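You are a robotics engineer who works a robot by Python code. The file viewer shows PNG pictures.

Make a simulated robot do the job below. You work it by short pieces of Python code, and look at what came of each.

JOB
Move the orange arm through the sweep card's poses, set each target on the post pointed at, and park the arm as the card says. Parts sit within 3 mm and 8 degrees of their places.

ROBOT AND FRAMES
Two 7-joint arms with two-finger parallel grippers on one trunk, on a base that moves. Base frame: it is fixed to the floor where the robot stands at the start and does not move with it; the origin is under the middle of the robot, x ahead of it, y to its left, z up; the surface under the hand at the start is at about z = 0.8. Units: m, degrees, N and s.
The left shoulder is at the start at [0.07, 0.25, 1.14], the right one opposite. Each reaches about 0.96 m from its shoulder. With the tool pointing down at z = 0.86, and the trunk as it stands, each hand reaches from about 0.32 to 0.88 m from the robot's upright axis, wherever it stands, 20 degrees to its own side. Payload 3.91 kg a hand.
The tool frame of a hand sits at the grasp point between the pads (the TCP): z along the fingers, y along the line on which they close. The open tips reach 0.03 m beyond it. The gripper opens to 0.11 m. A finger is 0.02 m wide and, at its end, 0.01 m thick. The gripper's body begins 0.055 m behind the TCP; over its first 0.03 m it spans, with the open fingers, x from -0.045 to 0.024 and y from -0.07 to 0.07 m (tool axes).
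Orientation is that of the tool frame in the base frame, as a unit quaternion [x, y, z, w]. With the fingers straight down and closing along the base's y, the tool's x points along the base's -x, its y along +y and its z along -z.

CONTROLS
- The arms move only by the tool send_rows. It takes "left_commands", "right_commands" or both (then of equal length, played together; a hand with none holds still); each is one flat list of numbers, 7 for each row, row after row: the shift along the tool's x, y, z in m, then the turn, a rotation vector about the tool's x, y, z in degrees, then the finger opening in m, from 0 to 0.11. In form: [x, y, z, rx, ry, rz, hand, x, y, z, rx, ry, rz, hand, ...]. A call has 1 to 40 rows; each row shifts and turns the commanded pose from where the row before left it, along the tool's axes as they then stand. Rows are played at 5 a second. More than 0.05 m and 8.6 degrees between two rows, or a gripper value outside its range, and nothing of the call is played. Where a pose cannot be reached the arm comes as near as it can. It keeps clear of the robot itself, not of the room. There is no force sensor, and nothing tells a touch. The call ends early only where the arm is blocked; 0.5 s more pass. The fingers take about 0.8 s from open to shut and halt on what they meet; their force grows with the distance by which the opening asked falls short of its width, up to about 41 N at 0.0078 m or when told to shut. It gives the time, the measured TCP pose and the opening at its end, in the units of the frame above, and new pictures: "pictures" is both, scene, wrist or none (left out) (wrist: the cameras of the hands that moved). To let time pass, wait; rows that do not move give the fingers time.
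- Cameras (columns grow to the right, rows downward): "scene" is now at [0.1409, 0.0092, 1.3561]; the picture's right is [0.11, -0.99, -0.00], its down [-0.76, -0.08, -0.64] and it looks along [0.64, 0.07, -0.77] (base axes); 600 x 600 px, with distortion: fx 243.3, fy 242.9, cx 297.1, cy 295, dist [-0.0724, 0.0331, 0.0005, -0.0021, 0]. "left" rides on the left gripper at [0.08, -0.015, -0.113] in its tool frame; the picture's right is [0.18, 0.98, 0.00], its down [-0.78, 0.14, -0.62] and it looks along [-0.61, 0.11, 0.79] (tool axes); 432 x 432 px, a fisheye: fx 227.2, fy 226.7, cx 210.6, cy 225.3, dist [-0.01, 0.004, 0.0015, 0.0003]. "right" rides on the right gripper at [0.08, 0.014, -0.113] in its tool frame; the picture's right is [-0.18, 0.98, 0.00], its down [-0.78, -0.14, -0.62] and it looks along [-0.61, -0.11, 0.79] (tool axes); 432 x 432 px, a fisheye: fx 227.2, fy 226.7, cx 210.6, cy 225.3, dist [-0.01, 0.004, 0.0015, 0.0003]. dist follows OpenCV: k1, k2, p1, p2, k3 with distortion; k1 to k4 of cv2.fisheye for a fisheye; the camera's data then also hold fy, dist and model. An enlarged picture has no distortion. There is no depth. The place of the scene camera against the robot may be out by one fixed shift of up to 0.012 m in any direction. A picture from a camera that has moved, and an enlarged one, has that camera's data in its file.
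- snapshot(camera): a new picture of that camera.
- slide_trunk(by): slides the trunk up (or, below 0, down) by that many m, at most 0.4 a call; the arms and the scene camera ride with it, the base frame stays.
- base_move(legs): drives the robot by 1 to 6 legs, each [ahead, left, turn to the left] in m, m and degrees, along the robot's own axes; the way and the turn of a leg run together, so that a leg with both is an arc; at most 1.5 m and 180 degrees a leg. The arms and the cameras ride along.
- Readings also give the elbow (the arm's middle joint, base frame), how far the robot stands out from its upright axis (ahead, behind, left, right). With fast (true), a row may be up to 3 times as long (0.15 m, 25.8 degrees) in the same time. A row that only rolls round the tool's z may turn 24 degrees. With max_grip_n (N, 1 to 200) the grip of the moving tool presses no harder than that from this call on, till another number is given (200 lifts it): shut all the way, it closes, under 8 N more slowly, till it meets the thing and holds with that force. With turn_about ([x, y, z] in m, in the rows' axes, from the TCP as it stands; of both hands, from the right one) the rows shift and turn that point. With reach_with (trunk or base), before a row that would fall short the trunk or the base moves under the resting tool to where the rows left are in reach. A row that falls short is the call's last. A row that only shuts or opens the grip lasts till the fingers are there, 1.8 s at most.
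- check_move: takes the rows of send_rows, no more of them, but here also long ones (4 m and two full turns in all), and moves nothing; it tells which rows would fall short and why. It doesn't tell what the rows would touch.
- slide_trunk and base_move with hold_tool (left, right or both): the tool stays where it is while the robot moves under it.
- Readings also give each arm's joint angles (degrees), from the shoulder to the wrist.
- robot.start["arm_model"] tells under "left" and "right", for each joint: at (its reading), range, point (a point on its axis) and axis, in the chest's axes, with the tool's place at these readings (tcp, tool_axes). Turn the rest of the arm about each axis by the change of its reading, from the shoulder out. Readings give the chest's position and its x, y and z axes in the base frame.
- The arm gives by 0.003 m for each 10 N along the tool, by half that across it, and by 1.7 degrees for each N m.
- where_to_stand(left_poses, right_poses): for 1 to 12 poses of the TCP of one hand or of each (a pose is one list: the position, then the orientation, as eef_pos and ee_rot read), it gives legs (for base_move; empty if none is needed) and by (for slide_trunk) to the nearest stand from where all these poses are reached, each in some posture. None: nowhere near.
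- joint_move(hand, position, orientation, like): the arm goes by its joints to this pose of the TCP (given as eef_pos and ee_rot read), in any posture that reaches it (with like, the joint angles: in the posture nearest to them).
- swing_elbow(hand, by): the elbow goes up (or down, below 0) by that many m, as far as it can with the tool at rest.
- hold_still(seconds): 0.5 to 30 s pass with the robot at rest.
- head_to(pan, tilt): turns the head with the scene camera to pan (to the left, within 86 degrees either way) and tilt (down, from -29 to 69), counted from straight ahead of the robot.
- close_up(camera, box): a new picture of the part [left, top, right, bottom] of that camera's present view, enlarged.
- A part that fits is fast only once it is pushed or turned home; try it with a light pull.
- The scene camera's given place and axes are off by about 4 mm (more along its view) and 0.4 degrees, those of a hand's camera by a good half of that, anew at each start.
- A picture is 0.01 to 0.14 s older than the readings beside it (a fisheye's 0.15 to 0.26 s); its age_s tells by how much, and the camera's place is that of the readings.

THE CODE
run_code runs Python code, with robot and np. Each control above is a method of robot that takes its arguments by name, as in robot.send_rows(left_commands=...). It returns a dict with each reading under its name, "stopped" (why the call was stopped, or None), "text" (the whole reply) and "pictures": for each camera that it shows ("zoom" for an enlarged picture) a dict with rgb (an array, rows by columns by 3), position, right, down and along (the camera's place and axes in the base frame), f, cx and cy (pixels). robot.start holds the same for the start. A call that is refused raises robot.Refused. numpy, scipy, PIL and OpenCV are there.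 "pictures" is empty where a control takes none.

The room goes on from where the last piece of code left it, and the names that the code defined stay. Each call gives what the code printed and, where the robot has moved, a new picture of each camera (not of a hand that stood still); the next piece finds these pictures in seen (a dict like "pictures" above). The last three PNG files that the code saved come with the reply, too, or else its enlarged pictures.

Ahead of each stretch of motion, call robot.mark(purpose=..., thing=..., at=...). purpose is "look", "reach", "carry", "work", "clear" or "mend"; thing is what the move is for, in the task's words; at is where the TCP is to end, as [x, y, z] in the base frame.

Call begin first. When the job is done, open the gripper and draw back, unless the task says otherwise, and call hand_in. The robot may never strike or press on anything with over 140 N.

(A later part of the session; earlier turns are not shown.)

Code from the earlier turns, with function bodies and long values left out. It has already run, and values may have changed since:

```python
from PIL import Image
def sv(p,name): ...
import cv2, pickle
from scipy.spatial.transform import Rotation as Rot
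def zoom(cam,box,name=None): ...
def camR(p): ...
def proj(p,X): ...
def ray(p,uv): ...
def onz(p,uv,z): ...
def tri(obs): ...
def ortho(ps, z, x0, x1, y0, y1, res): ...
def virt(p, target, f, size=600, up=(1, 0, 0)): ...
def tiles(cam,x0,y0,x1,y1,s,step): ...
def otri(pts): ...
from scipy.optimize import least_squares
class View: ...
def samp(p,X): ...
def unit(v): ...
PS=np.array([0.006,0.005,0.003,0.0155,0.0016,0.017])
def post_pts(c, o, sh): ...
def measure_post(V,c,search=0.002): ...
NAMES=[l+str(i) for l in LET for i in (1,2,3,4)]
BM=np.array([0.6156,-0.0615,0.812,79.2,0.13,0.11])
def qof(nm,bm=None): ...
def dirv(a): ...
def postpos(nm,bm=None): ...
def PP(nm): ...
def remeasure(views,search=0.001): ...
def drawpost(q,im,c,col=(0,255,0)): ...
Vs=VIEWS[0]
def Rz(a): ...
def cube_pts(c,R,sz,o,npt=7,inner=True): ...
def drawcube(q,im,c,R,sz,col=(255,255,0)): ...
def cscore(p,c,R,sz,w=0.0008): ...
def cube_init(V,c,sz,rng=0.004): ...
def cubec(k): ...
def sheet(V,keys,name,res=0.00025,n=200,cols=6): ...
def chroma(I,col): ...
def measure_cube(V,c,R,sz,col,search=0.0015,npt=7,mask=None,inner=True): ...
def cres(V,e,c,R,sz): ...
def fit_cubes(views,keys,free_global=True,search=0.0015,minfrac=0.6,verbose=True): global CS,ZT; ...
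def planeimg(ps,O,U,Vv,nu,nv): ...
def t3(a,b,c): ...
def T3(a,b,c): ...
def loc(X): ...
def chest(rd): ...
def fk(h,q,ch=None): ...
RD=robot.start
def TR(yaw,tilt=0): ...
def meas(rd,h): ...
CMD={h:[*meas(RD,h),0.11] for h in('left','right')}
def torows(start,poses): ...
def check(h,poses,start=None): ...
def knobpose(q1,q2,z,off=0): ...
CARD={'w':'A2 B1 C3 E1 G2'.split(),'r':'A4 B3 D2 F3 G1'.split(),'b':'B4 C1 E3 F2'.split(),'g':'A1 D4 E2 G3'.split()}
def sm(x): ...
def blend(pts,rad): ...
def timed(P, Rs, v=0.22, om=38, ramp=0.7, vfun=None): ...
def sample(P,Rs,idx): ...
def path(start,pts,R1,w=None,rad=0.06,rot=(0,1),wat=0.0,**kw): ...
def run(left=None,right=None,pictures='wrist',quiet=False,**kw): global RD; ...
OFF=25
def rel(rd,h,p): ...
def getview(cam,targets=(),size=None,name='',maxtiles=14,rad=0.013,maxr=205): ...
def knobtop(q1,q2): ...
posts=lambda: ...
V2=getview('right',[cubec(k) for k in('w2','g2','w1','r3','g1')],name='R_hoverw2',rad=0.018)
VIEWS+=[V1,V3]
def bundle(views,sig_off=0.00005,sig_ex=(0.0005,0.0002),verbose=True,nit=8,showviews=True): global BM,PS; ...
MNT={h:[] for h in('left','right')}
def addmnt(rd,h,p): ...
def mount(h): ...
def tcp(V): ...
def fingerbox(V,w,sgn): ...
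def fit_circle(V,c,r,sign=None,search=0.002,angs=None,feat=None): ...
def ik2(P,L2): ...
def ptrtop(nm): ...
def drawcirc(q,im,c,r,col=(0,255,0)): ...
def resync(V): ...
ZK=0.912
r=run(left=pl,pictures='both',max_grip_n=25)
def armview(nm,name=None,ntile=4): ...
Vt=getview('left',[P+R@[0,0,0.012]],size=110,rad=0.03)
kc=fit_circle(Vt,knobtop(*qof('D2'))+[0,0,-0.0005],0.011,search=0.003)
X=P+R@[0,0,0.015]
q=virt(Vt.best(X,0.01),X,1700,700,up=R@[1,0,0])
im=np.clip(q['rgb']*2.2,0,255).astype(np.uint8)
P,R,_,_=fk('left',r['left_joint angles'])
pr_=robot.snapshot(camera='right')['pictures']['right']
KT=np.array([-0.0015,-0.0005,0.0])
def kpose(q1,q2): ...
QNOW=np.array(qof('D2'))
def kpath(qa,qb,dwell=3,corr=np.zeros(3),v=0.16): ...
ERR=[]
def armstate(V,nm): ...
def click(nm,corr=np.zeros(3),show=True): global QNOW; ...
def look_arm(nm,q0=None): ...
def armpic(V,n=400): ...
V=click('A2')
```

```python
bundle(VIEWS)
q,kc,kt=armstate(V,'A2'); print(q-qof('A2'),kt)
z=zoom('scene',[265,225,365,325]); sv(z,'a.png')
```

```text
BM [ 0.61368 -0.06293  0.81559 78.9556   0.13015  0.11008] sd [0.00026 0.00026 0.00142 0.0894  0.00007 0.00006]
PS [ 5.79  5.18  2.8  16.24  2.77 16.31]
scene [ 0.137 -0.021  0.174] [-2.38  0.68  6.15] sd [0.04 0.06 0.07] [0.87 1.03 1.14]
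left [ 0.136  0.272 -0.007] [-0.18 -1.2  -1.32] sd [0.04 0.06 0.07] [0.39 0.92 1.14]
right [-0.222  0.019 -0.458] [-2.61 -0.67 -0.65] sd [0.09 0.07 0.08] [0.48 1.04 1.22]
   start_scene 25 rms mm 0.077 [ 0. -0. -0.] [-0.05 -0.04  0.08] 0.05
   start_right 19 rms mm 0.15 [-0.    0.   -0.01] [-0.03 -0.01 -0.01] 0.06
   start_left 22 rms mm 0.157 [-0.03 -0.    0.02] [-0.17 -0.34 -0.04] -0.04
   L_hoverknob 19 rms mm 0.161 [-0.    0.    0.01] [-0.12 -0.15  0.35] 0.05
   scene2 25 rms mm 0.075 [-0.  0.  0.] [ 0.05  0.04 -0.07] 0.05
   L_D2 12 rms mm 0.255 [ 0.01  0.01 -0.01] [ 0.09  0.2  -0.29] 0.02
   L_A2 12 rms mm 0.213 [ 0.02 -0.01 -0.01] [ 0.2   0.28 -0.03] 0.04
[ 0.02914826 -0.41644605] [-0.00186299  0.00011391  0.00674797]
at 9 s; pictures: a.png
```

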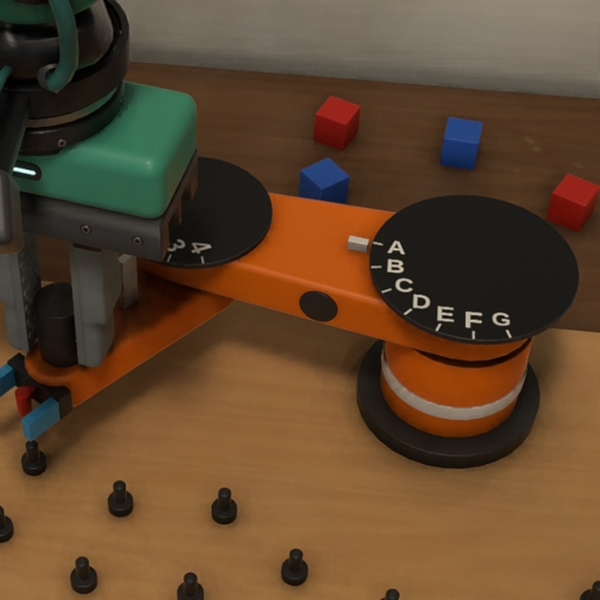

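```python
KT=np.array([-0.0018,-0.0002,0])
def sweep(names):
    ims=[]
    for nm in names:
        V=click(nm); ims.append(armpic(V)); q,_,_=armstate(V,nm)
        if np.abs(q-qof(nm)).max()>2.0: print('off at',nm); break
    Image.fromarray(np.hstack(ims)).save('a.png')
sweep(['B1','C3','E1','G2'])
```

```text
B1 t 10.9 tcp-cmd [-0.1 -1.   0.2] [ 0.13  0.12 -0.2 ] posts 16 shift 1.2 dq [-0.6   1.47] knob in tool [-2.3  0.2  6.6] r 10.8 w 0.0218 joints [96.4, 35.6, -103.2, 110.4, -88.5, 79.3, -122.1]
C3 t 14.2 tcp-cmd [-0.7  1.4  0.7] [ 0.3  -0.04  0.57] posts 12 shift 0.91 dq [-0.42 -1.45] knob in tool [-3.1  0.5  7.2] r 11.0 w 0.0218 joints [97.2, 20.5, -102.8, 111.1, -87.7, 78.2, -35.8]
E1 t 16.1 tcp-cmd [0.3 1.  0.5] [ 0.34 -0.16  0.33] posts 13 shift 0.7 dq [-1.12  1.03] knob in tool [-3.2  0.4  6.9] r 10.9 w 0.0218 joints [96.6, 12.2, -101.4, 115.1, -88.6, 78.6, -33.5]
G2 t 19.2 tcp-cmd [-0.8 -1.  -0.3] [0.37 0.3  0.41] posts 1 shift 2.04 dq [ 0.17 -1.44] knob in tool [-2.9  0.4  6.1] r 10.9 w 0.0218 joints [94.6, -7.8, -99.7, 83.5, -84.1, 80.6, 19.8]
at 19 s; pictures: scene, left, a.png
```

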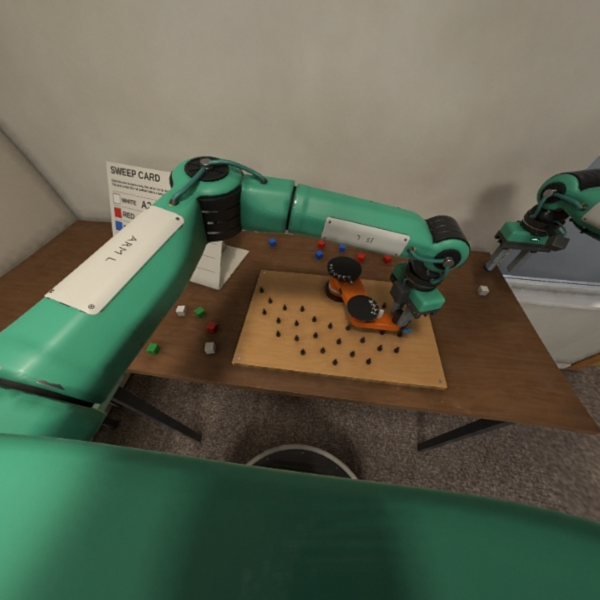

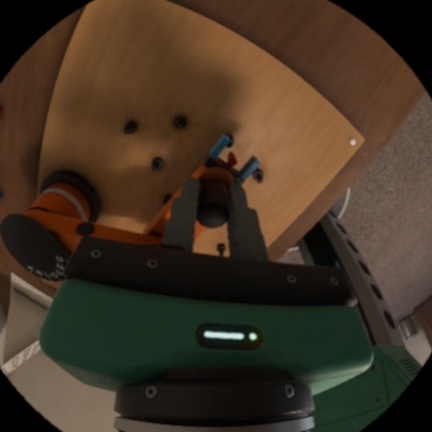

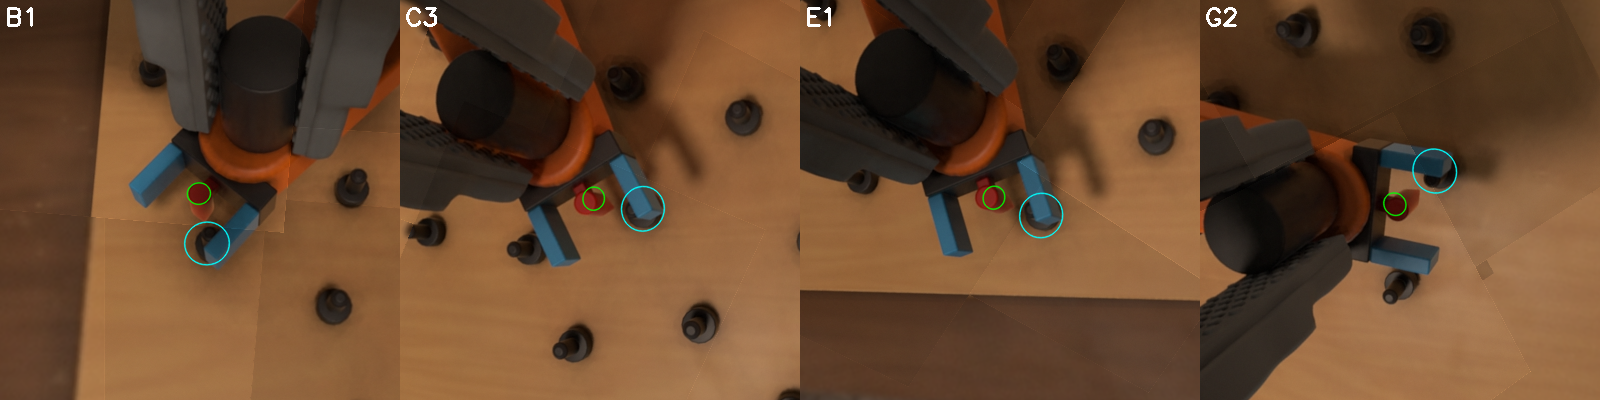

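```python
import inspect
def measure_post(V,c,search=0.002,minfrac=0.7):
    p=V.best(c+[0,0,0.008],0.010+search/2)
    if p is None: return None
    o,R=V.pose(); g=post_pts(c,o,PS); P,m=g['P'],g['m']
    v=unit(c-o); e1=unit(np.cross(v,[0.01,0.02,1])); e2=np.cross(v,e1)
    px=0.001/np.linalg.norm(np.diff(proj(p,np.array([c,c+0.001*e1])),axis=0))
    st=0.0001; N=int((search+0.018)/st); gx=np.arange(-N,N+1)*st; c0=c+[0,0,0.008]
    I=samp(p,c0+gx[None,:,None]*e1+gx[:,None,None]*e2)
    # warm chroma parts wood (also in shade) from the grey post
    F=I[...,0]-0.6*I[...,2]; Rr=cv2.GaussianBlur(F,(0,0),max(1.2,0.4*px/st))
    def to2(X):
        d=X-o; t=((c0-o)@v)/(d@v); Y=o+d*t[...,None]-c0; return np.stack([Y@e1,Y@e2],-1)
    P2=to2(P); M2=unit(to2(P+0.0005*m)-P2)
    def at(im,xy): return cv2.remap(im,((xy[...,0]/st)+N).astype(np.float32),((xy[...,1]/st)+N).astype(np.float32),cv2.INTER_LINEAR,borderMode=cv2.BORDER_REPLICATE)
    sg=np.arange(-search,search+1e-9,0.0002); SH=np.stack(np.meshgrid(sg,sg),-1).reshape(-1,1,2); w=max(0.0005,px*0.8)
    sc=np.clip(at(Rr,P2+SH+w*M2)-at(Rr,P2+SH-w*M2),-30,30).mean(1); sh=SH[sc.argmax(),0]
    k=int(max(0.0008,px)/st); ss=np.arange(-k-3,k+4)*st
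    prof=at(Rr,(P2+sh)[:,None]+ss[None,:,None]*M2[:,None]); G=np.gradient(prof,axis=1)[:,3:-3]
    Gp=np.clip(G-0.5*G.max(1,keepdims=True),0,None); s=(Gp*ss[3:-3]).sum(1)/np.maximum(Gp.sum(1),1e-6)
    E2=P2+sh+s[:,None]*M2; w2=max(0.0010,1.5*px); Ib=cv2.GaussianBlur(I,(0,0),2)
    co=at(Ib,(E2+w2*M2)[None])[0]; ci=at(Ib,(E2-w2*M2)[None])[0]; am=G.argmax(1)
    ok=(am>0)&(am<G.shape[1]-1)&(co[:,0]-ci[:,0]>14)&(ci[:,0]<0.7*co[:,0])&(co[:,1]>0.55*co[:,0])&(co[:,1]<0.82*co[:,0])&(co[:,2]<0.64*co[:,0])
    if ok.mean()<minfrac: return None
    Ew=c0+E2[:,:1]*e1+E2[:,1:]*e2; nn=unit(np.cross(Ew-o,g['T'])); nn*=np.sign((nn*m).sum(1))[:,None]
    return dict(A=g['A'][ok],B=g['B'][ok],rad=g['rad'][ok],n=(nn@R.T)[ok],px=px,sh=sh,frac=ok.mean(),dist=np.linalg.norm(c-o),c=c.copy(),e12=np.array([e1,e2])@R.T,tile=p.get('model') is None)
remeasure(VIEWS,0.003); bundle(VIEWS,verbose=False); remeasure(VIEWS,0.0015); bundle(VIEWS,sig_ex=(0.001,0.0004))
def resfield(cam,name):
    im=np.full((864,864,3),255,np.uint8)
    for V in VIEWS:
        if V.cam!=cam: continue
        o,R=V.pose()
        for k,e in V.E.items():
            P=PP(k)+e['rad']*(e['A']@PS)[:,None]; P[:,2]+=e['B']@PS; r_=(((P-o)@R.T)*e['n']).sum(1)
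            A=np.c_[e['n']@e['e12'].T,np.ones(len(r_))]; s=np.linalg.lstsq(A,-r_,rcond=None)[0]; d=(s[:2]@e['e12'])@R
            p=V.pics()[0]; a=proj(p,PP(k)); b=proj(p,PP(k)+d); 
            cv2.arrowedLine(im,tuple((a*2).astype(int)),tuple((a*2+(b-a)*60).astype(int)),(255,0,0) if e['tile'] else (0,0,255),1,cv2.LINE_AA)
    Image.fromarray(im).save(name)
resfield('left','a.png')
```

```text
BM [ 0.61378 -0.06386  0.81589 79.12726  0.13004  0.11001] sd [0.00026 0.00026 0.00143 0.1004  0.00007 0.00006]
PS [ 5.82  5.14  2.82 16.19  2.83 16.21]
scene [0.124 0.086 0.309] [-0.01  0.92  6.2 ] sd [0.05 0.08 0.09] [0.94 1.06 1.17]
left [0.216 0.134 0.131] [-1.36 -2.   -2.13] sd [0.04 0.07 0.08] [0.39 0.94 1.14]
right [-0.214 -0.097 -0.319] [-3.63 -0.01 -0.01] sd [0.1  0.09 0.1 ] [0.57 1.08 1.25]
   start_scene 25 rms mm 0.077 [ 0.01 -0.01  0.  ] [-0.12 -0.11  0.11] 0.01
   start_right 19 rms mm 0.192 [-0.01 -0.01 -0.02] [-0.15 -0.   -0.  ] 0.02
   start_left 21 rms mm 0.13 [-0.07  0.02  0.02] [-0.23 -0.65 -0.16] -0.05
   L_hoverknob 20 rms mm 0.174 [-0.06  0.01  0.  ] [-0.1  -0.39  0.33] 0.02
   scene2 25 rms mm 0.074 [-0.01  0.01  0.  ] [ 0.12  0.11 -0.09] 0.01
   L_D2 12 rms mm 0.214 [-0.02  0.06 -0.05] [ 0.17  0.04 -0.48] 0.02
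   L_A2 12 rms mm 0.213 [ 0.05  0.01 -0.01] [-0.11  0.55  0.22] 0.01
   L_B1 17 rms mm 0.277 [ 0.03 -0.1   0.06] [ 0.75  0.42 -0.06] -0.04
   L_C3 12 rms mm 0.263 [ 0.03  0.04 -0.04] [-0.45 -0.35  0.37] 0.06
   L_E1 14 rms mm 0.235 [-0.01 -0.05 -0.01] [ 0.25 -0.5  -0.19] -0.02
   L_G2 3 rms mm 0.221 [0.06 0.02 0.03] [-0.34  0.81 -0.1 ] 0.07
at 19 s; pictures: a.png
```

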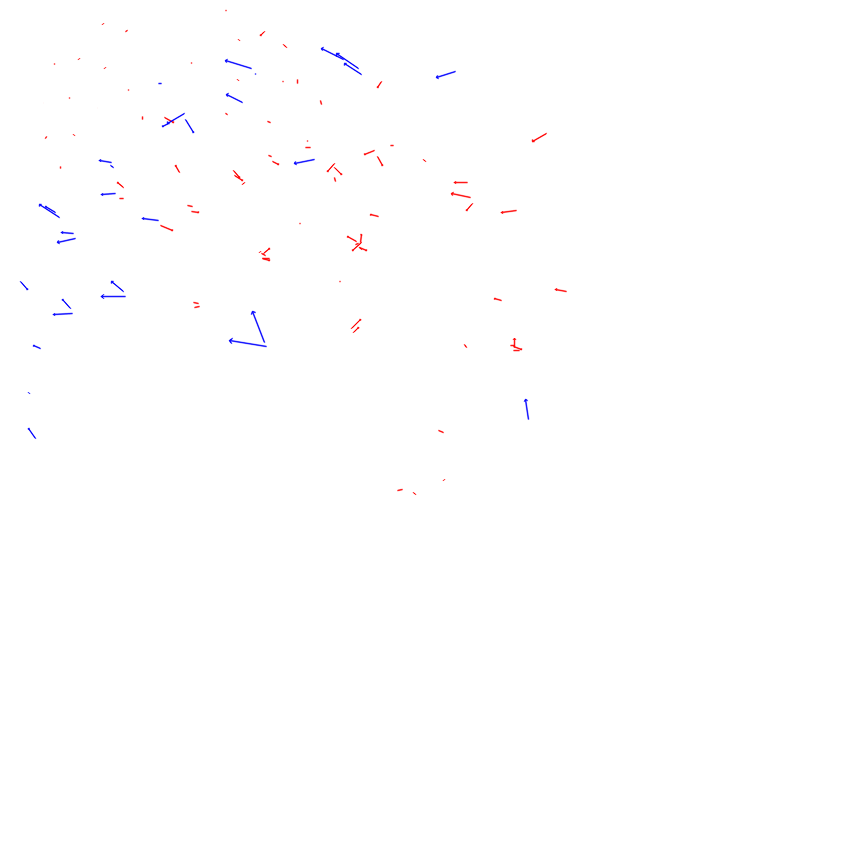

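```python
def _cp(s,p):
    o,R=s.pose(); q=dict(p); q['position']=o; q['right'],q['down'],q['along']=R; q['cx']=p['cx']-0.5; q['cy']=p['cy']-0.5; return q
View.cp=_cp
remeasure(VIEWS,0.002); bundle(VIEWS,verbose=False,sig_ex=(0.001,0.0004)); remeasure(VIEWS,0.0015); bundle(VIEWS,sig_ex=(0.001,0.0004))
resfield('left','a.png')
for V in VIEWS:
    if hasattr(V,'nm'):
        q,kc,kt=armstate(V,V.nm); print(V.nm,(q-qof(V.nm)).round(2),(1000*kt).round(2))
print(mount('left')[0],np.array([(1000*m[0]).round(1) for m in MNT['left']]))
```

```text
BM [ 0.61379 -0.06377  0.81565 79.18951  0.13003  0.11009] sd [0.00026 0.00026 0.00143 0.10047 0.00007 0.00006]
PS [ 5.84  5.1   2.83 16.2   2.83 16.22]
scene [0.089 0.143 0.371] [0.37 1.36 6.02] sd [0.05 0.08 0.09] [0.94 1.06 1.17]
left [0.118 0.149 0.164] [-1.42 -1.99 -2.14] sd [0.04 0.07 0.08] [0.39 0.94 1.14]
right [-0.194 -0.111 -0.214] [-3.54 -0.07 -0.03] sd [0.1  0.09 0.1 ] [0.57 1.08 1.25]
   start_scene 25 rms mm 0.081 [ 0.01 -0.01  0.  ] [-0.12 -0.1   0.11] 0.0
   start_right 19 rms mm 0.175 [-0.01 -0.01 -0.01] [-0.14 -0.   -0.  ] 0.02
   start_left 21 rms mm 0.152 [-0.03 -0.05  0.04] [-0.38 -0.88 -0.01] -0.04
   L_hoverknob 20 rms mm 0.161 [-0.02 -0.01  0.03] [-0.12 -0.5   0.36] 0.02
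   scene2 25 rms mm 0.074 [-0.01  0.01  0.01] [ 0.13  0.1  -0.1 ] 0.0
   L_D2 12 rms mm 0.197 [-0.02  0.05 -0.04] [ 0.17  0.03 -0.45] 0.02
   L_A2 12 rms mm 0.21 [ 0.03 -0.02  0.01] [-0.15  0.54  0.19] 0.02
   L_B1 17 rms mm 0.272 [ 0.   -0.03 -0.  ] [ 0.89  0.52 -0.02] -0.02
   L_C3 12 rms mm 0.237 [ 0.02  0.05 -0.03] [-0.46 -0.26  0.24] 0.05
   L_E1 14 rms mm 0.178 [-0.04 -0.01 -0.03] [ 0.37 -0.34 -0.31] -0.01
   L_G2 3 rms mm 0.212 [0.06 0.02 0.04] [-0.38  0.81 -0.08] 0.08
A2 [-0.03 -0.62] [-1.81 -0.79  6.52]
B1 [-0.12 -0.47] [-2.03  0.44  6.46]
C3 [-0.72 -0.7 ] [-2.19 -1.14  6.97]
E1 [-0.72 -0.15] [-1.79 -0.19  6.89]
G2 [-0.87  0.34] [-3.23 -0.87  6.04]
[ 0.07990956 -0.01479314 -0.11339889] [[  79.5  -13.7 -115.3]
 [  78.6  -15.5 -113.6]
 [  81.2  -14.1 -112.4]
 [  79.8  -15.  -113.6]
 [  80.2  -15.8 -113.4]
 [  80.1  -14.  -113.5]
 [  79.6  -14.9 -114.9]
 [  79.8  -13.8 -113.4]]
at 19 s; pictures: a.png
```

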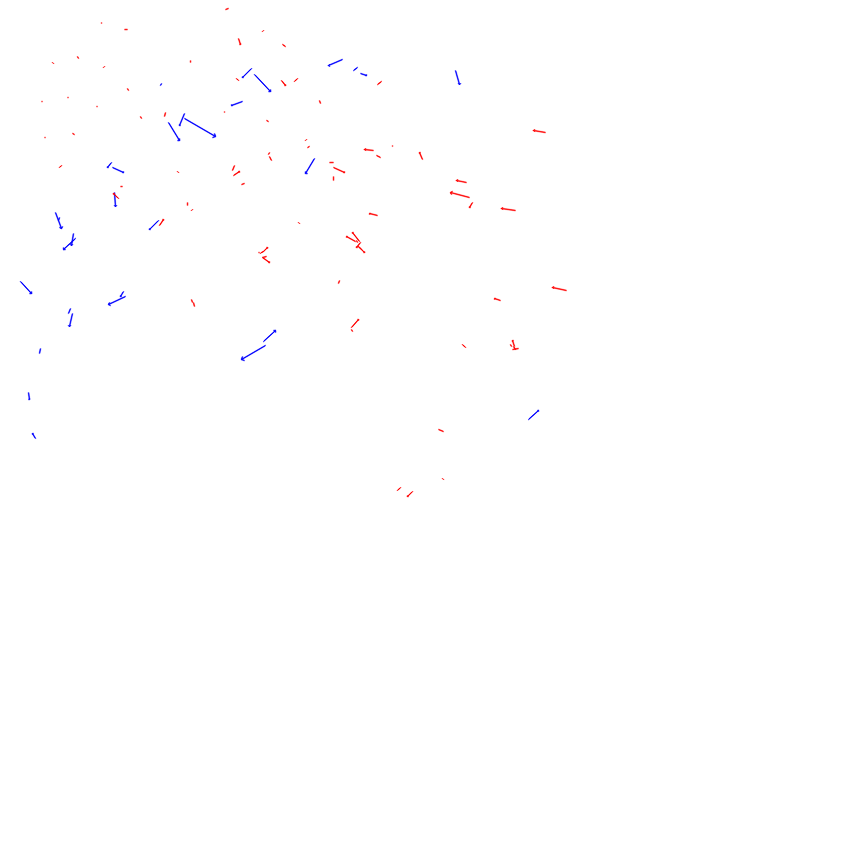

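```python
def tcpt(V):
    # tool pose with this view's own correction taken in
    t,M=mount(V.cam); o=V.o+V.R.T@V.extra[3:]; Rc=Rot.from_rotvec(V.extra[:3]).as_matrix()@V.R; R=Rc.T@M; return o-R@t,R
def armstate(V,nm):
    P,R=tcpt(V); k0=P+R@KT; k0[2]=BM[2]+0.09
    kc=fit_circle(V,k0,0.011,search=0.002); q=ik2(kc[0],0.084)
    return np.array(q),kc,R.T@(kc[0]-P)
def errtab(cam='left'):
  for V in VIEWS:
    if V.cam==cam and hasattr(V,'cmd'):
        P,R=tcpt(V); P0,_=tcp(V); Pm,_=meas(V.rd,cam); Pf=fk(cam,V.rd[cam+'_joint angles'],chest(V.rd))[0]
        s=''
        if hasattr(V,'nm'): q,kc,kt=armstate(V,V.nm); s=str((q-qof(V.nm)).round(2))+str((1000*kt).round(1))
        print(V.name.ljust(12),'seen-cmd',(1000*(P-V.cmd[0])).round(1),np.degrees(Rot.from_matrix(R@V.cmd[1].T).as_rotvec()).round(2),'cam-cmd',(1000*(P0-V.cmd[0])).round(1),'read-cmd',(1000*(Pm-V.cmd[0])).round(1),'fk-cmd',(1000*(Pf-V.cmd[0])).round(1),s)
errtab()
```

```text
L_hoverknob  seen-cmd [-1.1 -0.4  0.9] [-0.1  -0.22 -0.05] cam-cmd [-1.1 -0.2  1.6] read-cmd [-2.2 -0.8  1.4] fk-cmd [-6.6 -0.1  3.2] 
L_D2         seen-cmd [-2.2  1.3  0.6] [0.27 0.15 0.17] cam-cmd [-2.1  1.5  0.3] read-cmd [-0.6  2.1  1.3] fk-cmd [-7.   2.   1.6] 
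L_A2         seen-cmd [-0.3  0.5  0.4] [ 0.13  0.54 -0.08] cam-cmd [-0.9  0.6  0.2] read-cmd [-0.7  0.8  0.2] fk-cmd [-4.8  0.3  1.7] [ 0.03 -0.78][-1.1 -0.7  6.8]
L_B1         seen-cmd [ 0.3 -0.3  0.5] [ 0.14  0.12 -0.17] cam-cmd [-0.2 -1.2  0.1] read-cmd [0.2 0.  0. ] fk-cmd [-4.4 -0.5  1.6] [-0.11 -0.49][-1.8 -0.6  6.8]
L_C3         seen-cmd [-0.1  1.   0.3] [ 0.3  -0.07  0.53] cam-cmd [-0.7  1.3  0.6] read-cmd [0.3 1.  0.6] fk-cmd [-2.9  0.6  2.2] [-0.72 -0.71][-2.1 -0.5  6.6]
L_E1         seen-cmd [-0.3  0.8  0.5] [ 0.33 -0.11  0.33] cam-cmd [0.3 1.  0.5] read-cmd [-0.   0.8 -1.1] fk-cmd [-4.   0.2  0.6] [-0.72 -0.11][-2.4 -0.5  6.9]
L_G2         seen-cmd [-0.8 -0.2  0.3] [0.43 0.29 0.43] cam-cmd [-0.8 -1.  -0.3] read-cmd [ 0.1 -0.9 -0.3] fk-cmd [-2.7  0.2  2.1] [-0.87  0.34][-2.4 -0.6  6.7]
at 19 s; pictures: none, as the robot has not moved
```

```python
def solve_view(V,sig=(0.002,0.001)):
    # this view's own small correction from the posts it shows
    es=list(V.E.items())
    if not es: return
    P=np.concatenate([PP(k)+e['rad']*(e['A']@PS)[:,None]+np.outer(e['B']@PS,[0,0,1]) for k,e in es]); n=np.concatenate([e['n'] for k,e in es]); w=np.concatenate([[1/(0.0003+0.6*e['px'])]*len(e['n']) for k,e in es])
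    def f(x):
        o,R=V.pose(None,x[:6]); return np.r_[((((P-o)@R.T)*n).sum(1)+x[6])*w,x[:3]/sig[0]*0.5,x[3:6]/sig[1]*0.5,x[6]/0.0002]
    x=least_squares(f,np.r_[V.extra,0],loss='soft_l1',f_scale=0.7,x_scale=1e-3).x; V.extra=x[:6]; V.bias=x[6]
def look_arm(nm,q0=None):
    global KT
    near=sorted(NAMES,key=lambda n:np.linalg.norm(PP(n)-PP(nm)))[1:12]
    P,R=CMD['left'][:2]
    V=getview('left',[P+R@[0.012,0,0.02]]+[PP(n)+[0,0,0.008] for n in near],name='L_'+nm,maxtiles=5,size=110,rad=0.016)
    addmnt(RD,'left',V.raw); remeasure([V],0.003); solve_view(V); V.nm=nm; VIEWS.append(V); P,R=tcpt(V)
    q,kc,kt=armstate(V,nm); e=P-V.cmd[0]; KT=0.5*KT+0.5*kt*[1,1,0]
    print(nm,'t',RD['time_s'],'seen-cmd',(1000*e).round(1),np.degrees(Rot.from_matrix(R@V.cmd[1].T).as_rotvec()).round(2),'posts',len(V.E),'extra',(1000*V.extra[3:]).round(1),
          'dq',(q-qof(nm)).round(2),'knob in tool',(1000*kt).round(1),'w',RD['left_width'])
    return V
KT=np.array([-0.0024,-0.00055,0]); CMD['left'][0]=CMD['left'][0]+[-0.0003,0.0004,0]
sweep(CARD['r'])
```

```text
A4 t 22.5 seen-cmd [-0.6  0.5  0.4] [-0.1   0.34 -0.14] posts 13 extra [-0.6 -0.1 -1.1] dq [ 0.15 -0.6 ] knob in tool [-2.6 -0.4  6.8] w 0.0218
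B3 t 24.2 seen-cmd [-0.   0.6  0.3] [-0.09  0.06 -0.1 ] posts 12 extra [ 0.4  0.5 -0.5] dq [-0.08 -0.34] knob in tool [-2.7 -0.5  6.6] w 0.0218
D2 t 26.3 seen-cmd [-0.6  1.3  0.1] [ 0.08 -0.15  0.08] posts 11 extra [-0.5 -0.9  0.1] dq [-0.08 -0.89] knob in tool [-2.7 -0.5  6.4] w 0.0218
F3 t 29.4 seen-cmd [-0.7  0.1  0.4] [0.61 0.28 0.22] posts 8 extra [ 1.7  0.3 -0.7] dq [-0.41 -0.42] knob in tool [-3.6 -0.5  6.8] w 0.0218
G1 t 31.5 seen-cmd [0.5 0.  0.6] [0.34 0.21 0.29] posts 5 extra [ 0.7  0.9 -0.5] dq [-0.55  1.3 ] knob in tool [-3.7 -0.5  7. ] w 0.0218
at 32 s; pictures: scene, left, a.png
```

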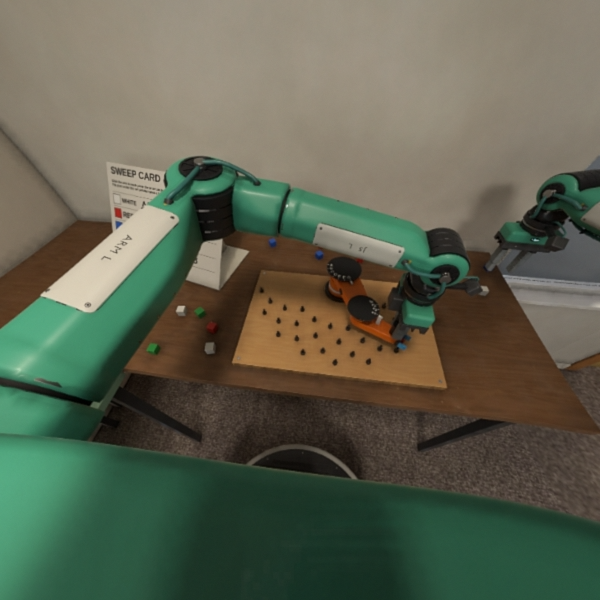

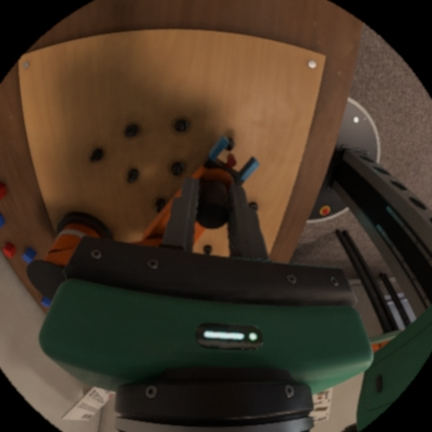

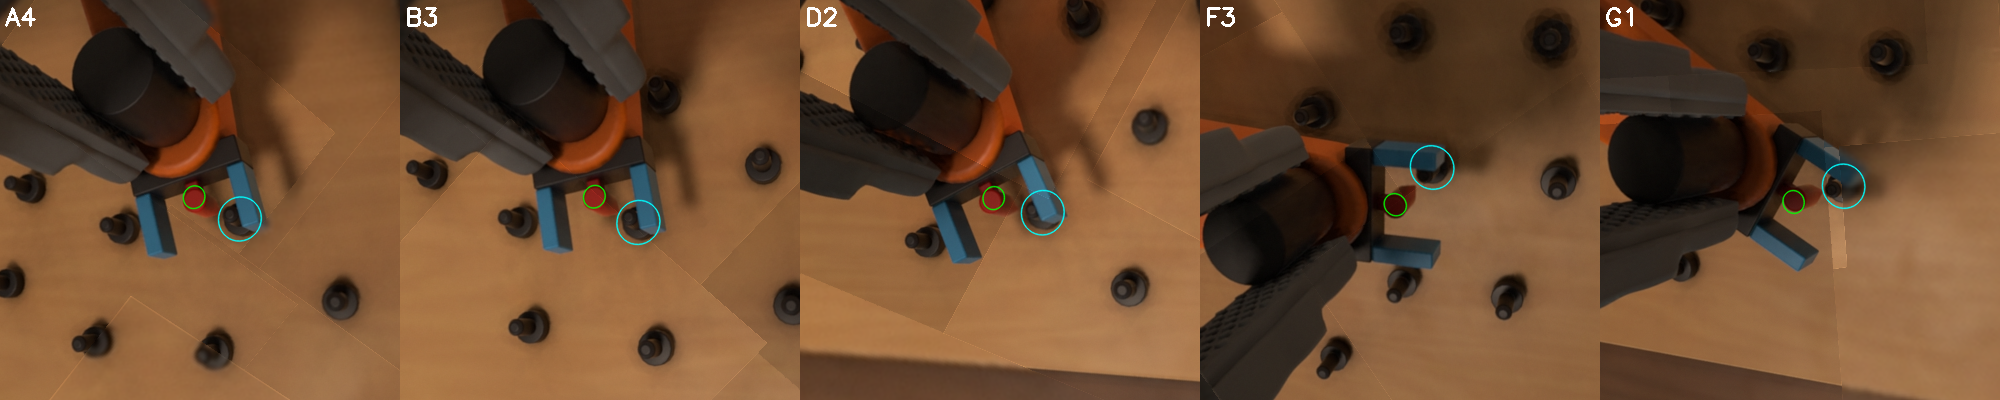

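```python
KT=np.array([-0.0037,-0.0005,0]); sweep(CARD['b'])
z=zoom('scene',[310,245,420,355]); sv(z,'b.png')
```

```text
B4 t 34.4 seen-cmd [-0.2  1.3  0.2] [-0.24  0.26 -0.24] posts 13 extra [ 0.2 -0.6 -0.2] dq [-0.07 -0.71] knob in tool [-3.3 -0.4  6.6] w 0.0218
C1 t 37.3 seen-cmd [ 0.6  0.3 -0. ] [ 0.08  0.33 -0.05] posts 17 extra [-0.4  0.6  0.8] dq [-0.23  0.1 ] knob in tool [-3.4 -0.4  6.3] w 0.0218
E3 t 41.0 seen-cmd [-0.2 -0.5  0.1] [0.44 0.06 0.3 ] posts 11 extra [ 1.8 -0.3  0.5] dq [-0.06 -0.07] knob in tool [-4.1 -0.5  6.5] w 0.0218
F2 t 42.7 seen-cmd [-0.2  0.5  0. ] [ 0.38 -0.04  0.23] posts 8 extra [0.4 0.7 0.2] dq [-0.32  0.12] knob in tool [-4.  -0.4  6.4] w 0.0218
at 43 s; pictures: scene, left, a.png, b.png
```

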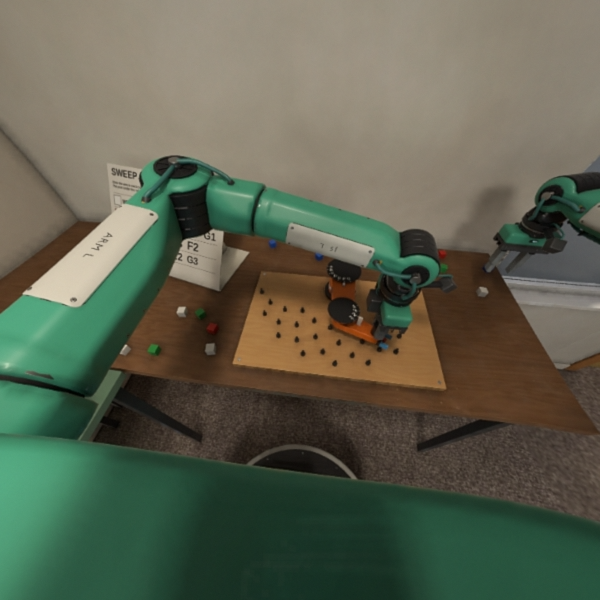

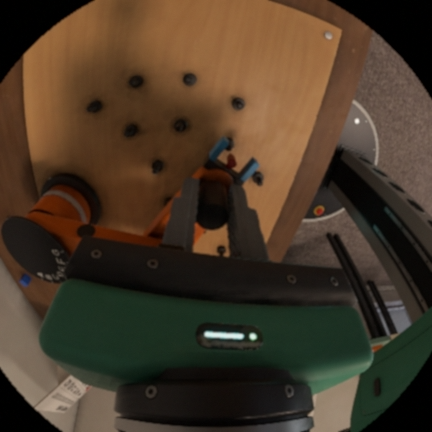

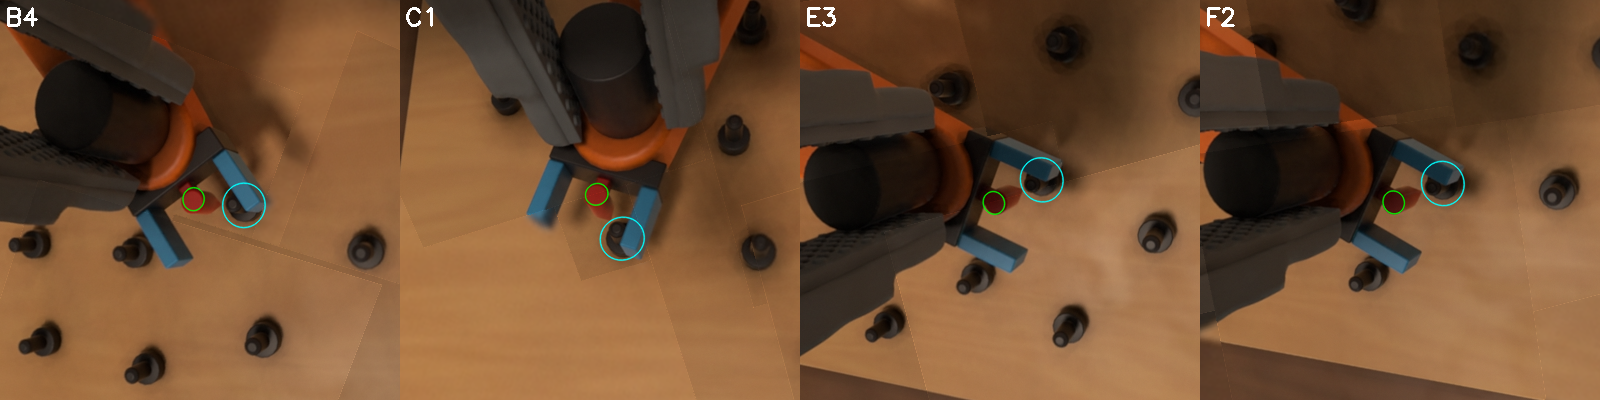

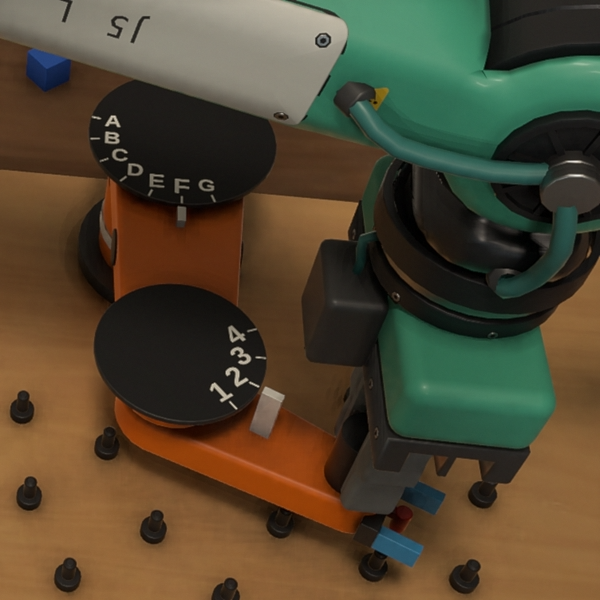

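```python
KT=np.array([-0.0039,-0.0005,0]); sweep(CARD['g'])
z=zoom('scene',[310,245,420,355]); sv(z,'b.png')
```

```text
A1 t 47.4 seen-cmd [-0.5  0.5  0. ] [0.3  0.35 0.25] posts 24 extra [-0.9  0.4 -0.2] dq [ 0.12 -0.4 ] knob in tool [-4.6 -0.4  6.3] w 0.0218
D4 t 52.3 seen-cmd [-1.8  0.6 -0.1] [0.27 0.1  0.33] posts 13 extra [ 0.6 -0.1  0.8] dq [-0.41 -1.46] knob in tool [-5.1 -0.4  6.2] w 0.0218
E2 t 54.4 seen-cmd [-1.  -0.1 -0.1] [ 0.37 -0.13  0.16] posts 12 extra [ 0.2 -0.   0.4] dq [ 0.06 -0.77] knob in tool [-5.3 -0.4  6.2] w 0.0218
G3 t 57.5 seen-cmd [-1.9 -0.3  0.1] [0.4  0.18 0.37] posts 5 extra [1.  0.4 0.8] dq [-0.44 -1.17] knob in tool [-5.8 -0.3  6.5] w 0.0218
at 58 s; pictures: scene, left, a.png, b.png
```

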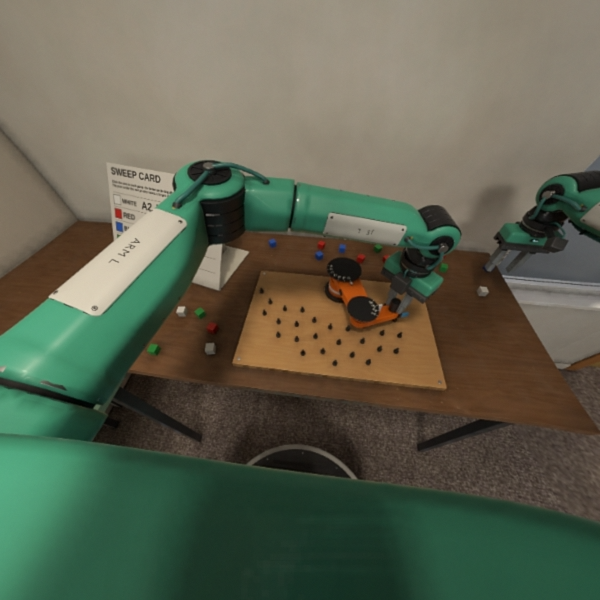

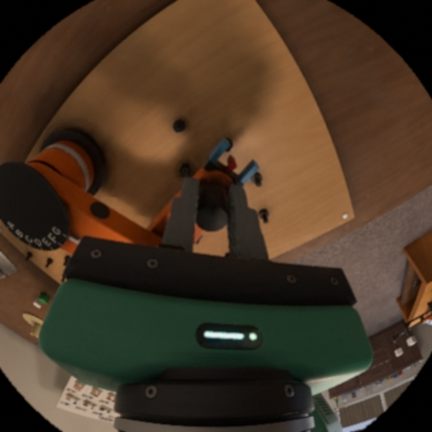

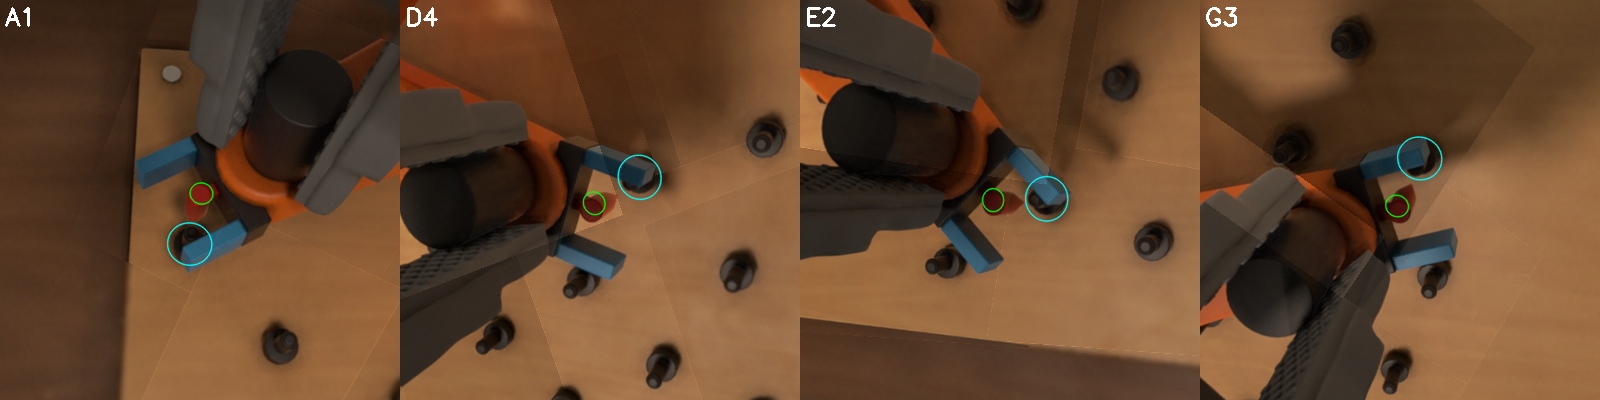

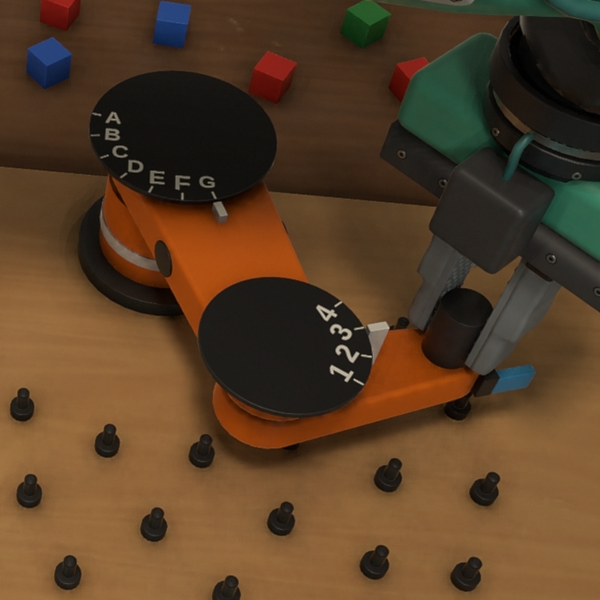

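```python
remeasure([V for V in VIEWS if hasattr(V,'nm')],0.0015); bundle(VIEWS,sig_ex=(0.001,0.0005))
errtab()
Vn=View('scene',None,[z],RD); im=ortho(Vn.pics(),0.876,0.42,0.68,-0.26,0.02,0.0004)
def o2(X): return (int(round((0.02-X[1])/0.0004)),int(round((0.68-X[0])/0.0004)))
q1,q2=qof('G3'); elb=BM[:3]+0.13*dirv(q1); u2=dirv(q1+q2); n2=dirv(q1+q2+90)
for u in np.arange(-0.03,0.131,0.01):
    for n in np.arange(-0.03,0.031,0.01): cv2.circle(im,o2(elb+u*u2+n*n2),1,(0,255,0) if abs(u)>1e-6 and abs(n)>1e-6 else (0,255,255),-1)
Image.fromarray(im).save('a.png')
Image.fromarray(ortho(Vs.pics(),0.80,0.3,0.85,0.15,0.8,0.0008)).save('b.png')
```

```text
BM [ 0.61419 -0.06326  0.81558 79.15556  0.13001  0.11008] sd [0.00017 0.00017 0.00143 0.08696 0.00007 0.00006]
PS [ 5.85  5.13  2.83 16.27  2.8  16.35]
scene [0.087 0.121 0.346] [-0.34  1.01  6.47] sd [0.05 0.07 0.08] [0.83 1.07 1.18]
left [0.14  0.169 0.168] [-1.26 -1.54 -1.73] sd [0.03 0.06 0.07] [0.28 0.91 1.13]
right [-0.196 -0.097 -0.242] [-2.91  0.03  0.19] sd [0.1  0.08 0.09] [0.6  1.09 1.25]
   start_scene 25 rms mm 0.081 [ 0.01 -0.01  0.  ] [-0.15 -0.12  0.12] -0.02
   start_right 19 rms mm 0.175 [-0.01 -0.01 -0.02] [-0.18  0.    0.01] 0.0
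   start_left 21 rms mm 0.149 [-0.03 -0.04  0.01] [-0.13 -1.02 -0.07] -0.06
   L_hoverknob 20 rms mm 0.162 [-0.02  0.    0.02] [-0.24 -0.52  0.46] -0.0
   scene2 25 rms mm 0.074 [-0.01  0.01  0.  ] [ 0.15  0.13 -0.1 ] -0.02
   L_D2 12 rms mm 0.198 [-0.01  0.06 -0.05] [ 0.04  0.04 -0.39] 0.0
   L_A2 12 rms mm 0.213 [ 0.02 -0.03 -0.02] [0.21 0.43 0.14] 0.0
   L_B1 16 rms mm 0.273 [-0.02 -0.02 -0.02] [ 1.39  0.4  -0.11] -0.03
   L_C3 12 rms mm 0.243 [ 0.02  0.06 -0.04] [-0.71 -0.27  0.3 ] 0.04
   L_E1 14 rms mm 0.181 [-0.03  0.   -0.04] [ 0.33 -0.37 -0.19] -0.03
   L_G2 3 rms mm 0.21 [0.03 0.04 0.03] [-0.96  0.66 -0.26] 0.08
   L_A4 13 rms mm 0.201 [-0.   -0.02  0.03] [-0.49 -0.07 -1.04] 0.05
   L_B3 12 rms mm 0.204 [ 0.   -0.01  0.01] [ 0.24  0.49 -0.41] 0.02
   L_D2 12 rms mm 0.177 [-0.05 -0.04  0.08] [-0.71 -0.87  0.11] 0.02
   L_F3 8 rms mm 0.253 [-0.02 -0.01 -0.  ] [ 0.49 -0.07 -0.76] 0.03
   L_G1 5 rms mm 0.204 [ 0.04 -0.02  0.01] [ 0.37  0.79 -0.21] 0.04
   L_B4 13 rms mm 0.238 [-0.03 -0.02  0.05] [-0.08 -0.62 -0.07] 0.03
   L_C1 17 rms mm 0.244 [-0.01 -0.   -0.07] [-0.01  0.2   0.68] -0.01
   L_E3 11 rms mm 0.253 [ 0.03 -0.06  0.01] [ 0.95 -0.01  0.53] 0.03
   L_F2 8 rms mm 0.207 [0.03 0.01 0.03] [-0.32  0.71  0.11] 0.02
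   L_A1 25 rms mm 0.246 [0.04 0.01 0.02] [-0.22  0.12 -0.24] -0.04
   L_D4 13 rms mm 0.21 [-0.    0.   -0.02] [ 0.25 -0.2   0.65] 0.03
   L_E2 12 rms mm 0.166 [ 0.01  0.04 -0.  ] [-0.42  0.13  0.38] 0.04
   L_G3 5 rms mm 0.312 [ 0.    0.04 -0.02] [-0.06 -0.03  0.26] 0.03
L_hoverknob  seen-cmd [-0.9 -0.6  0.8] [-0.13 -0.2  -0.06] cam-cmd [-1.  -0.3  1.5] read-cmd [-2.2 -0.8  1.4] fk-cmd [-6.6 -0.1  3.2] 
L_D2         seen-cmd [-2.   1.1  0.5] [0.25 0.16 0.16] cam-cmd [-2.   1.4  0.2] read-cmd [-0.6  2.1  1.3] fk-cmd [-7.   2.   1.6] 
L_A2         seen-cmd [-0.5  0.8  0.3] [ 0.16  0.59 -0.09] cam-cmd [-1.   0.5  0.1] read-cmd [-0.7  0.8  0.2] fk-cmd [-4.8  0.3  1.7] [-0.55 -0.1 ][-3.  -0.4  6.7]
L_B1         seen-cmd [0.1 0.1 0.3] [ 0.16  0.16 -0.19] cam-cmd [-0.3 -1.3  0. ] read-cmd [0.2 0.  0. ] fk-cmd [-4.4 -0.5  1.6] [-1.96  2.22][-5.8  0.4  6.8]
L_C3         seen-cmd [0.2 0.8 0.2] [ 0.28 -0.05  0.52] cam-cmd [-0.6  1.2  0.5] read-cmd [0.3 1.  0.6] fk-cmd [-2.9  0.6  2.2] [-0.72 -0.72][-2.8 -0.2  6.6]
L_E1         seen-cmd [-0.1  0.6  0.3] [ 0.31 -0.1   0.32] cam-cmd [0.4 0.8 0.4] read-cmd [-0.   0.8 -1.1] fk-cmd [-4.   0.2  0.6] [-0.69 -0.2 ][-3.1 -0.1  6.8]
L_G2         seen-cmd [ 0.1 -0.1  0.2] [0.39 0.26 0.41] cam-cmd [-0.6 -1.  -0.4] read-cmd [ 0.1 -0.9 -0.3] fk-cmd [-2.7  0.2  2.1] [-0.92  0.33][-3.3 -0.2  6.7]
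L_A4         seen-cmd [-0.4  0.5  0.3] [-0.15  0.33 -0.17] cam-cmd [-0.3  1.3 -0.5] read-cmd [-1.2  0.2 -0.3] fk-cmd [-5.   0.2  1.4] [ 0.16 -0.65][-3.2 -0.1  6.7]
L_B3         seen-cmd [0.2 0.4 0.1] [-0.08  0.09 -0.13] cam-cmd [ 0.3  0.2 -0.5] read-cmd [-0.2  0.6 -0.3] fk-cmd [-4.1  1.1  1.9] [-0.08 -0.3 ][-3.2 -0.1  6.5]
L_D2         seen-cmd [-0.2  1.2  0.1] [ 0.11 -0.14  0.02] cam-cmd [-0.4  2.2  0.8] read-cmd [-0.2  1.1 -1.1] fk-cmd [-4.3  2.   2.3] [-0.09 -0.85][-3.3 -0.2  6.5]
L_F3         seen-cmd [0.3 0.5 0.1] [0.5 0.4 0.2] cam-cmd [ 0.5  1.2 -0.4] read-cmd [-0.1  1.2  0.6] fk-cmd [-4.  -0.8  2.6] [-0.43 -0.26][-4.  -0.1  6.6]
L_G1         seen-cmd [1.2 0.1 0.2] [0.3  0.17 0.24] cam-cmd [ 1.6 -0.4 -0.5] read-cmd [ 0.8  0.5 -0.3] fk-cmd [-2.8 -0.9  2.3] [-0.46  1.17][-4.  -0.2  6.6]
L_B4         seen-cmd [0.3 1.3 0.2] [-0.26  0.27 -0.29] cam-cmd [0.5 1.8 0.5] read-cmd [ 1.1  0.4 -0.2] fk-cmd [-4.4  1.2  3.1] [-0.08 -0.72][-3.8 -0.1  6.6]
L_C1         seen-cmd [ 0.4  0.5 -0.1] [ 0.08  0.24 -0.07] cam-cmd [-0.1  0.4  0.4] read-cmd [0.1 0.4 0.8] fk-cmd [-4.4  0.5  3. ] [-0.12 -0.08][-4.  -0.1  6.3]
L_E3         seen-cmd [ 0.7 -0.2  0.1] [0.31 0.11 0.25] cam-cmd [ 1.8 -0.3  0.5] read-cmd [ 1.7 -0.4 -0.1] fk-cmd [-2.4  0.5  1.7] [-0.16  0.01][-4.7 -0.2  6.5]
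L_F2         seen-cmd [0.5 0.6 0. ] [0.34 0.03 0.18] cam-cmd [ 0.3 -0.1 -0.4] read-cmd [ 1.4  0.1 -0.1] fk-cmd [-2.3  1.7  1.8] [-0.37  0.2 ][-4.7 -0.1  6.4]
L_A1         seen-cmd [-0.5  1.2 -0.1] [0.31 0.37 0.21] cam-cmd [-0.4  1.4 -0.5] read-cmd [-0.9  1.2 -0.9] fk-cmd [-4.6  1.7  2.4] [ 0.14 -0.44][-5.1 -0.2  6.2]
L_D4         seen-cmd [-1.2  0.6  0. ] [0.28 0.   0.3 ] cam-cmd [-0.8  0.4  0.6] read-cmd [-1.   2.2 -0.4] fk-cmd [-5.3  1.5  2.8] [-0.42 -1.59][-5.8 -0.1  6.5]
L_E2         seen-cmd [-0.5 -0.1 -0.1] [ 0.34 -0.05  0.14] cam-cmd [-1.1 -0.3  0.1] read-cmd [-1.9 -0.7  0.8] fk-cmd [-5.9 -0.3  1.1] [ 0.01 -0.7 ][-6.  -0.1  6.4]
L_G3         seen-cmd [-0.8 -0.   0.2] [0.34 0.21 0.37] cam-cmd [-0.8 -0.2  0.4] read-cmd [-0.6  0.9  1.2] fk-cmd [-5.9 -0.1  1.7] [-0.48 -1.07][-6.6 -0.1  6.6]
at 58 s; pictures: a.png, b.png
```

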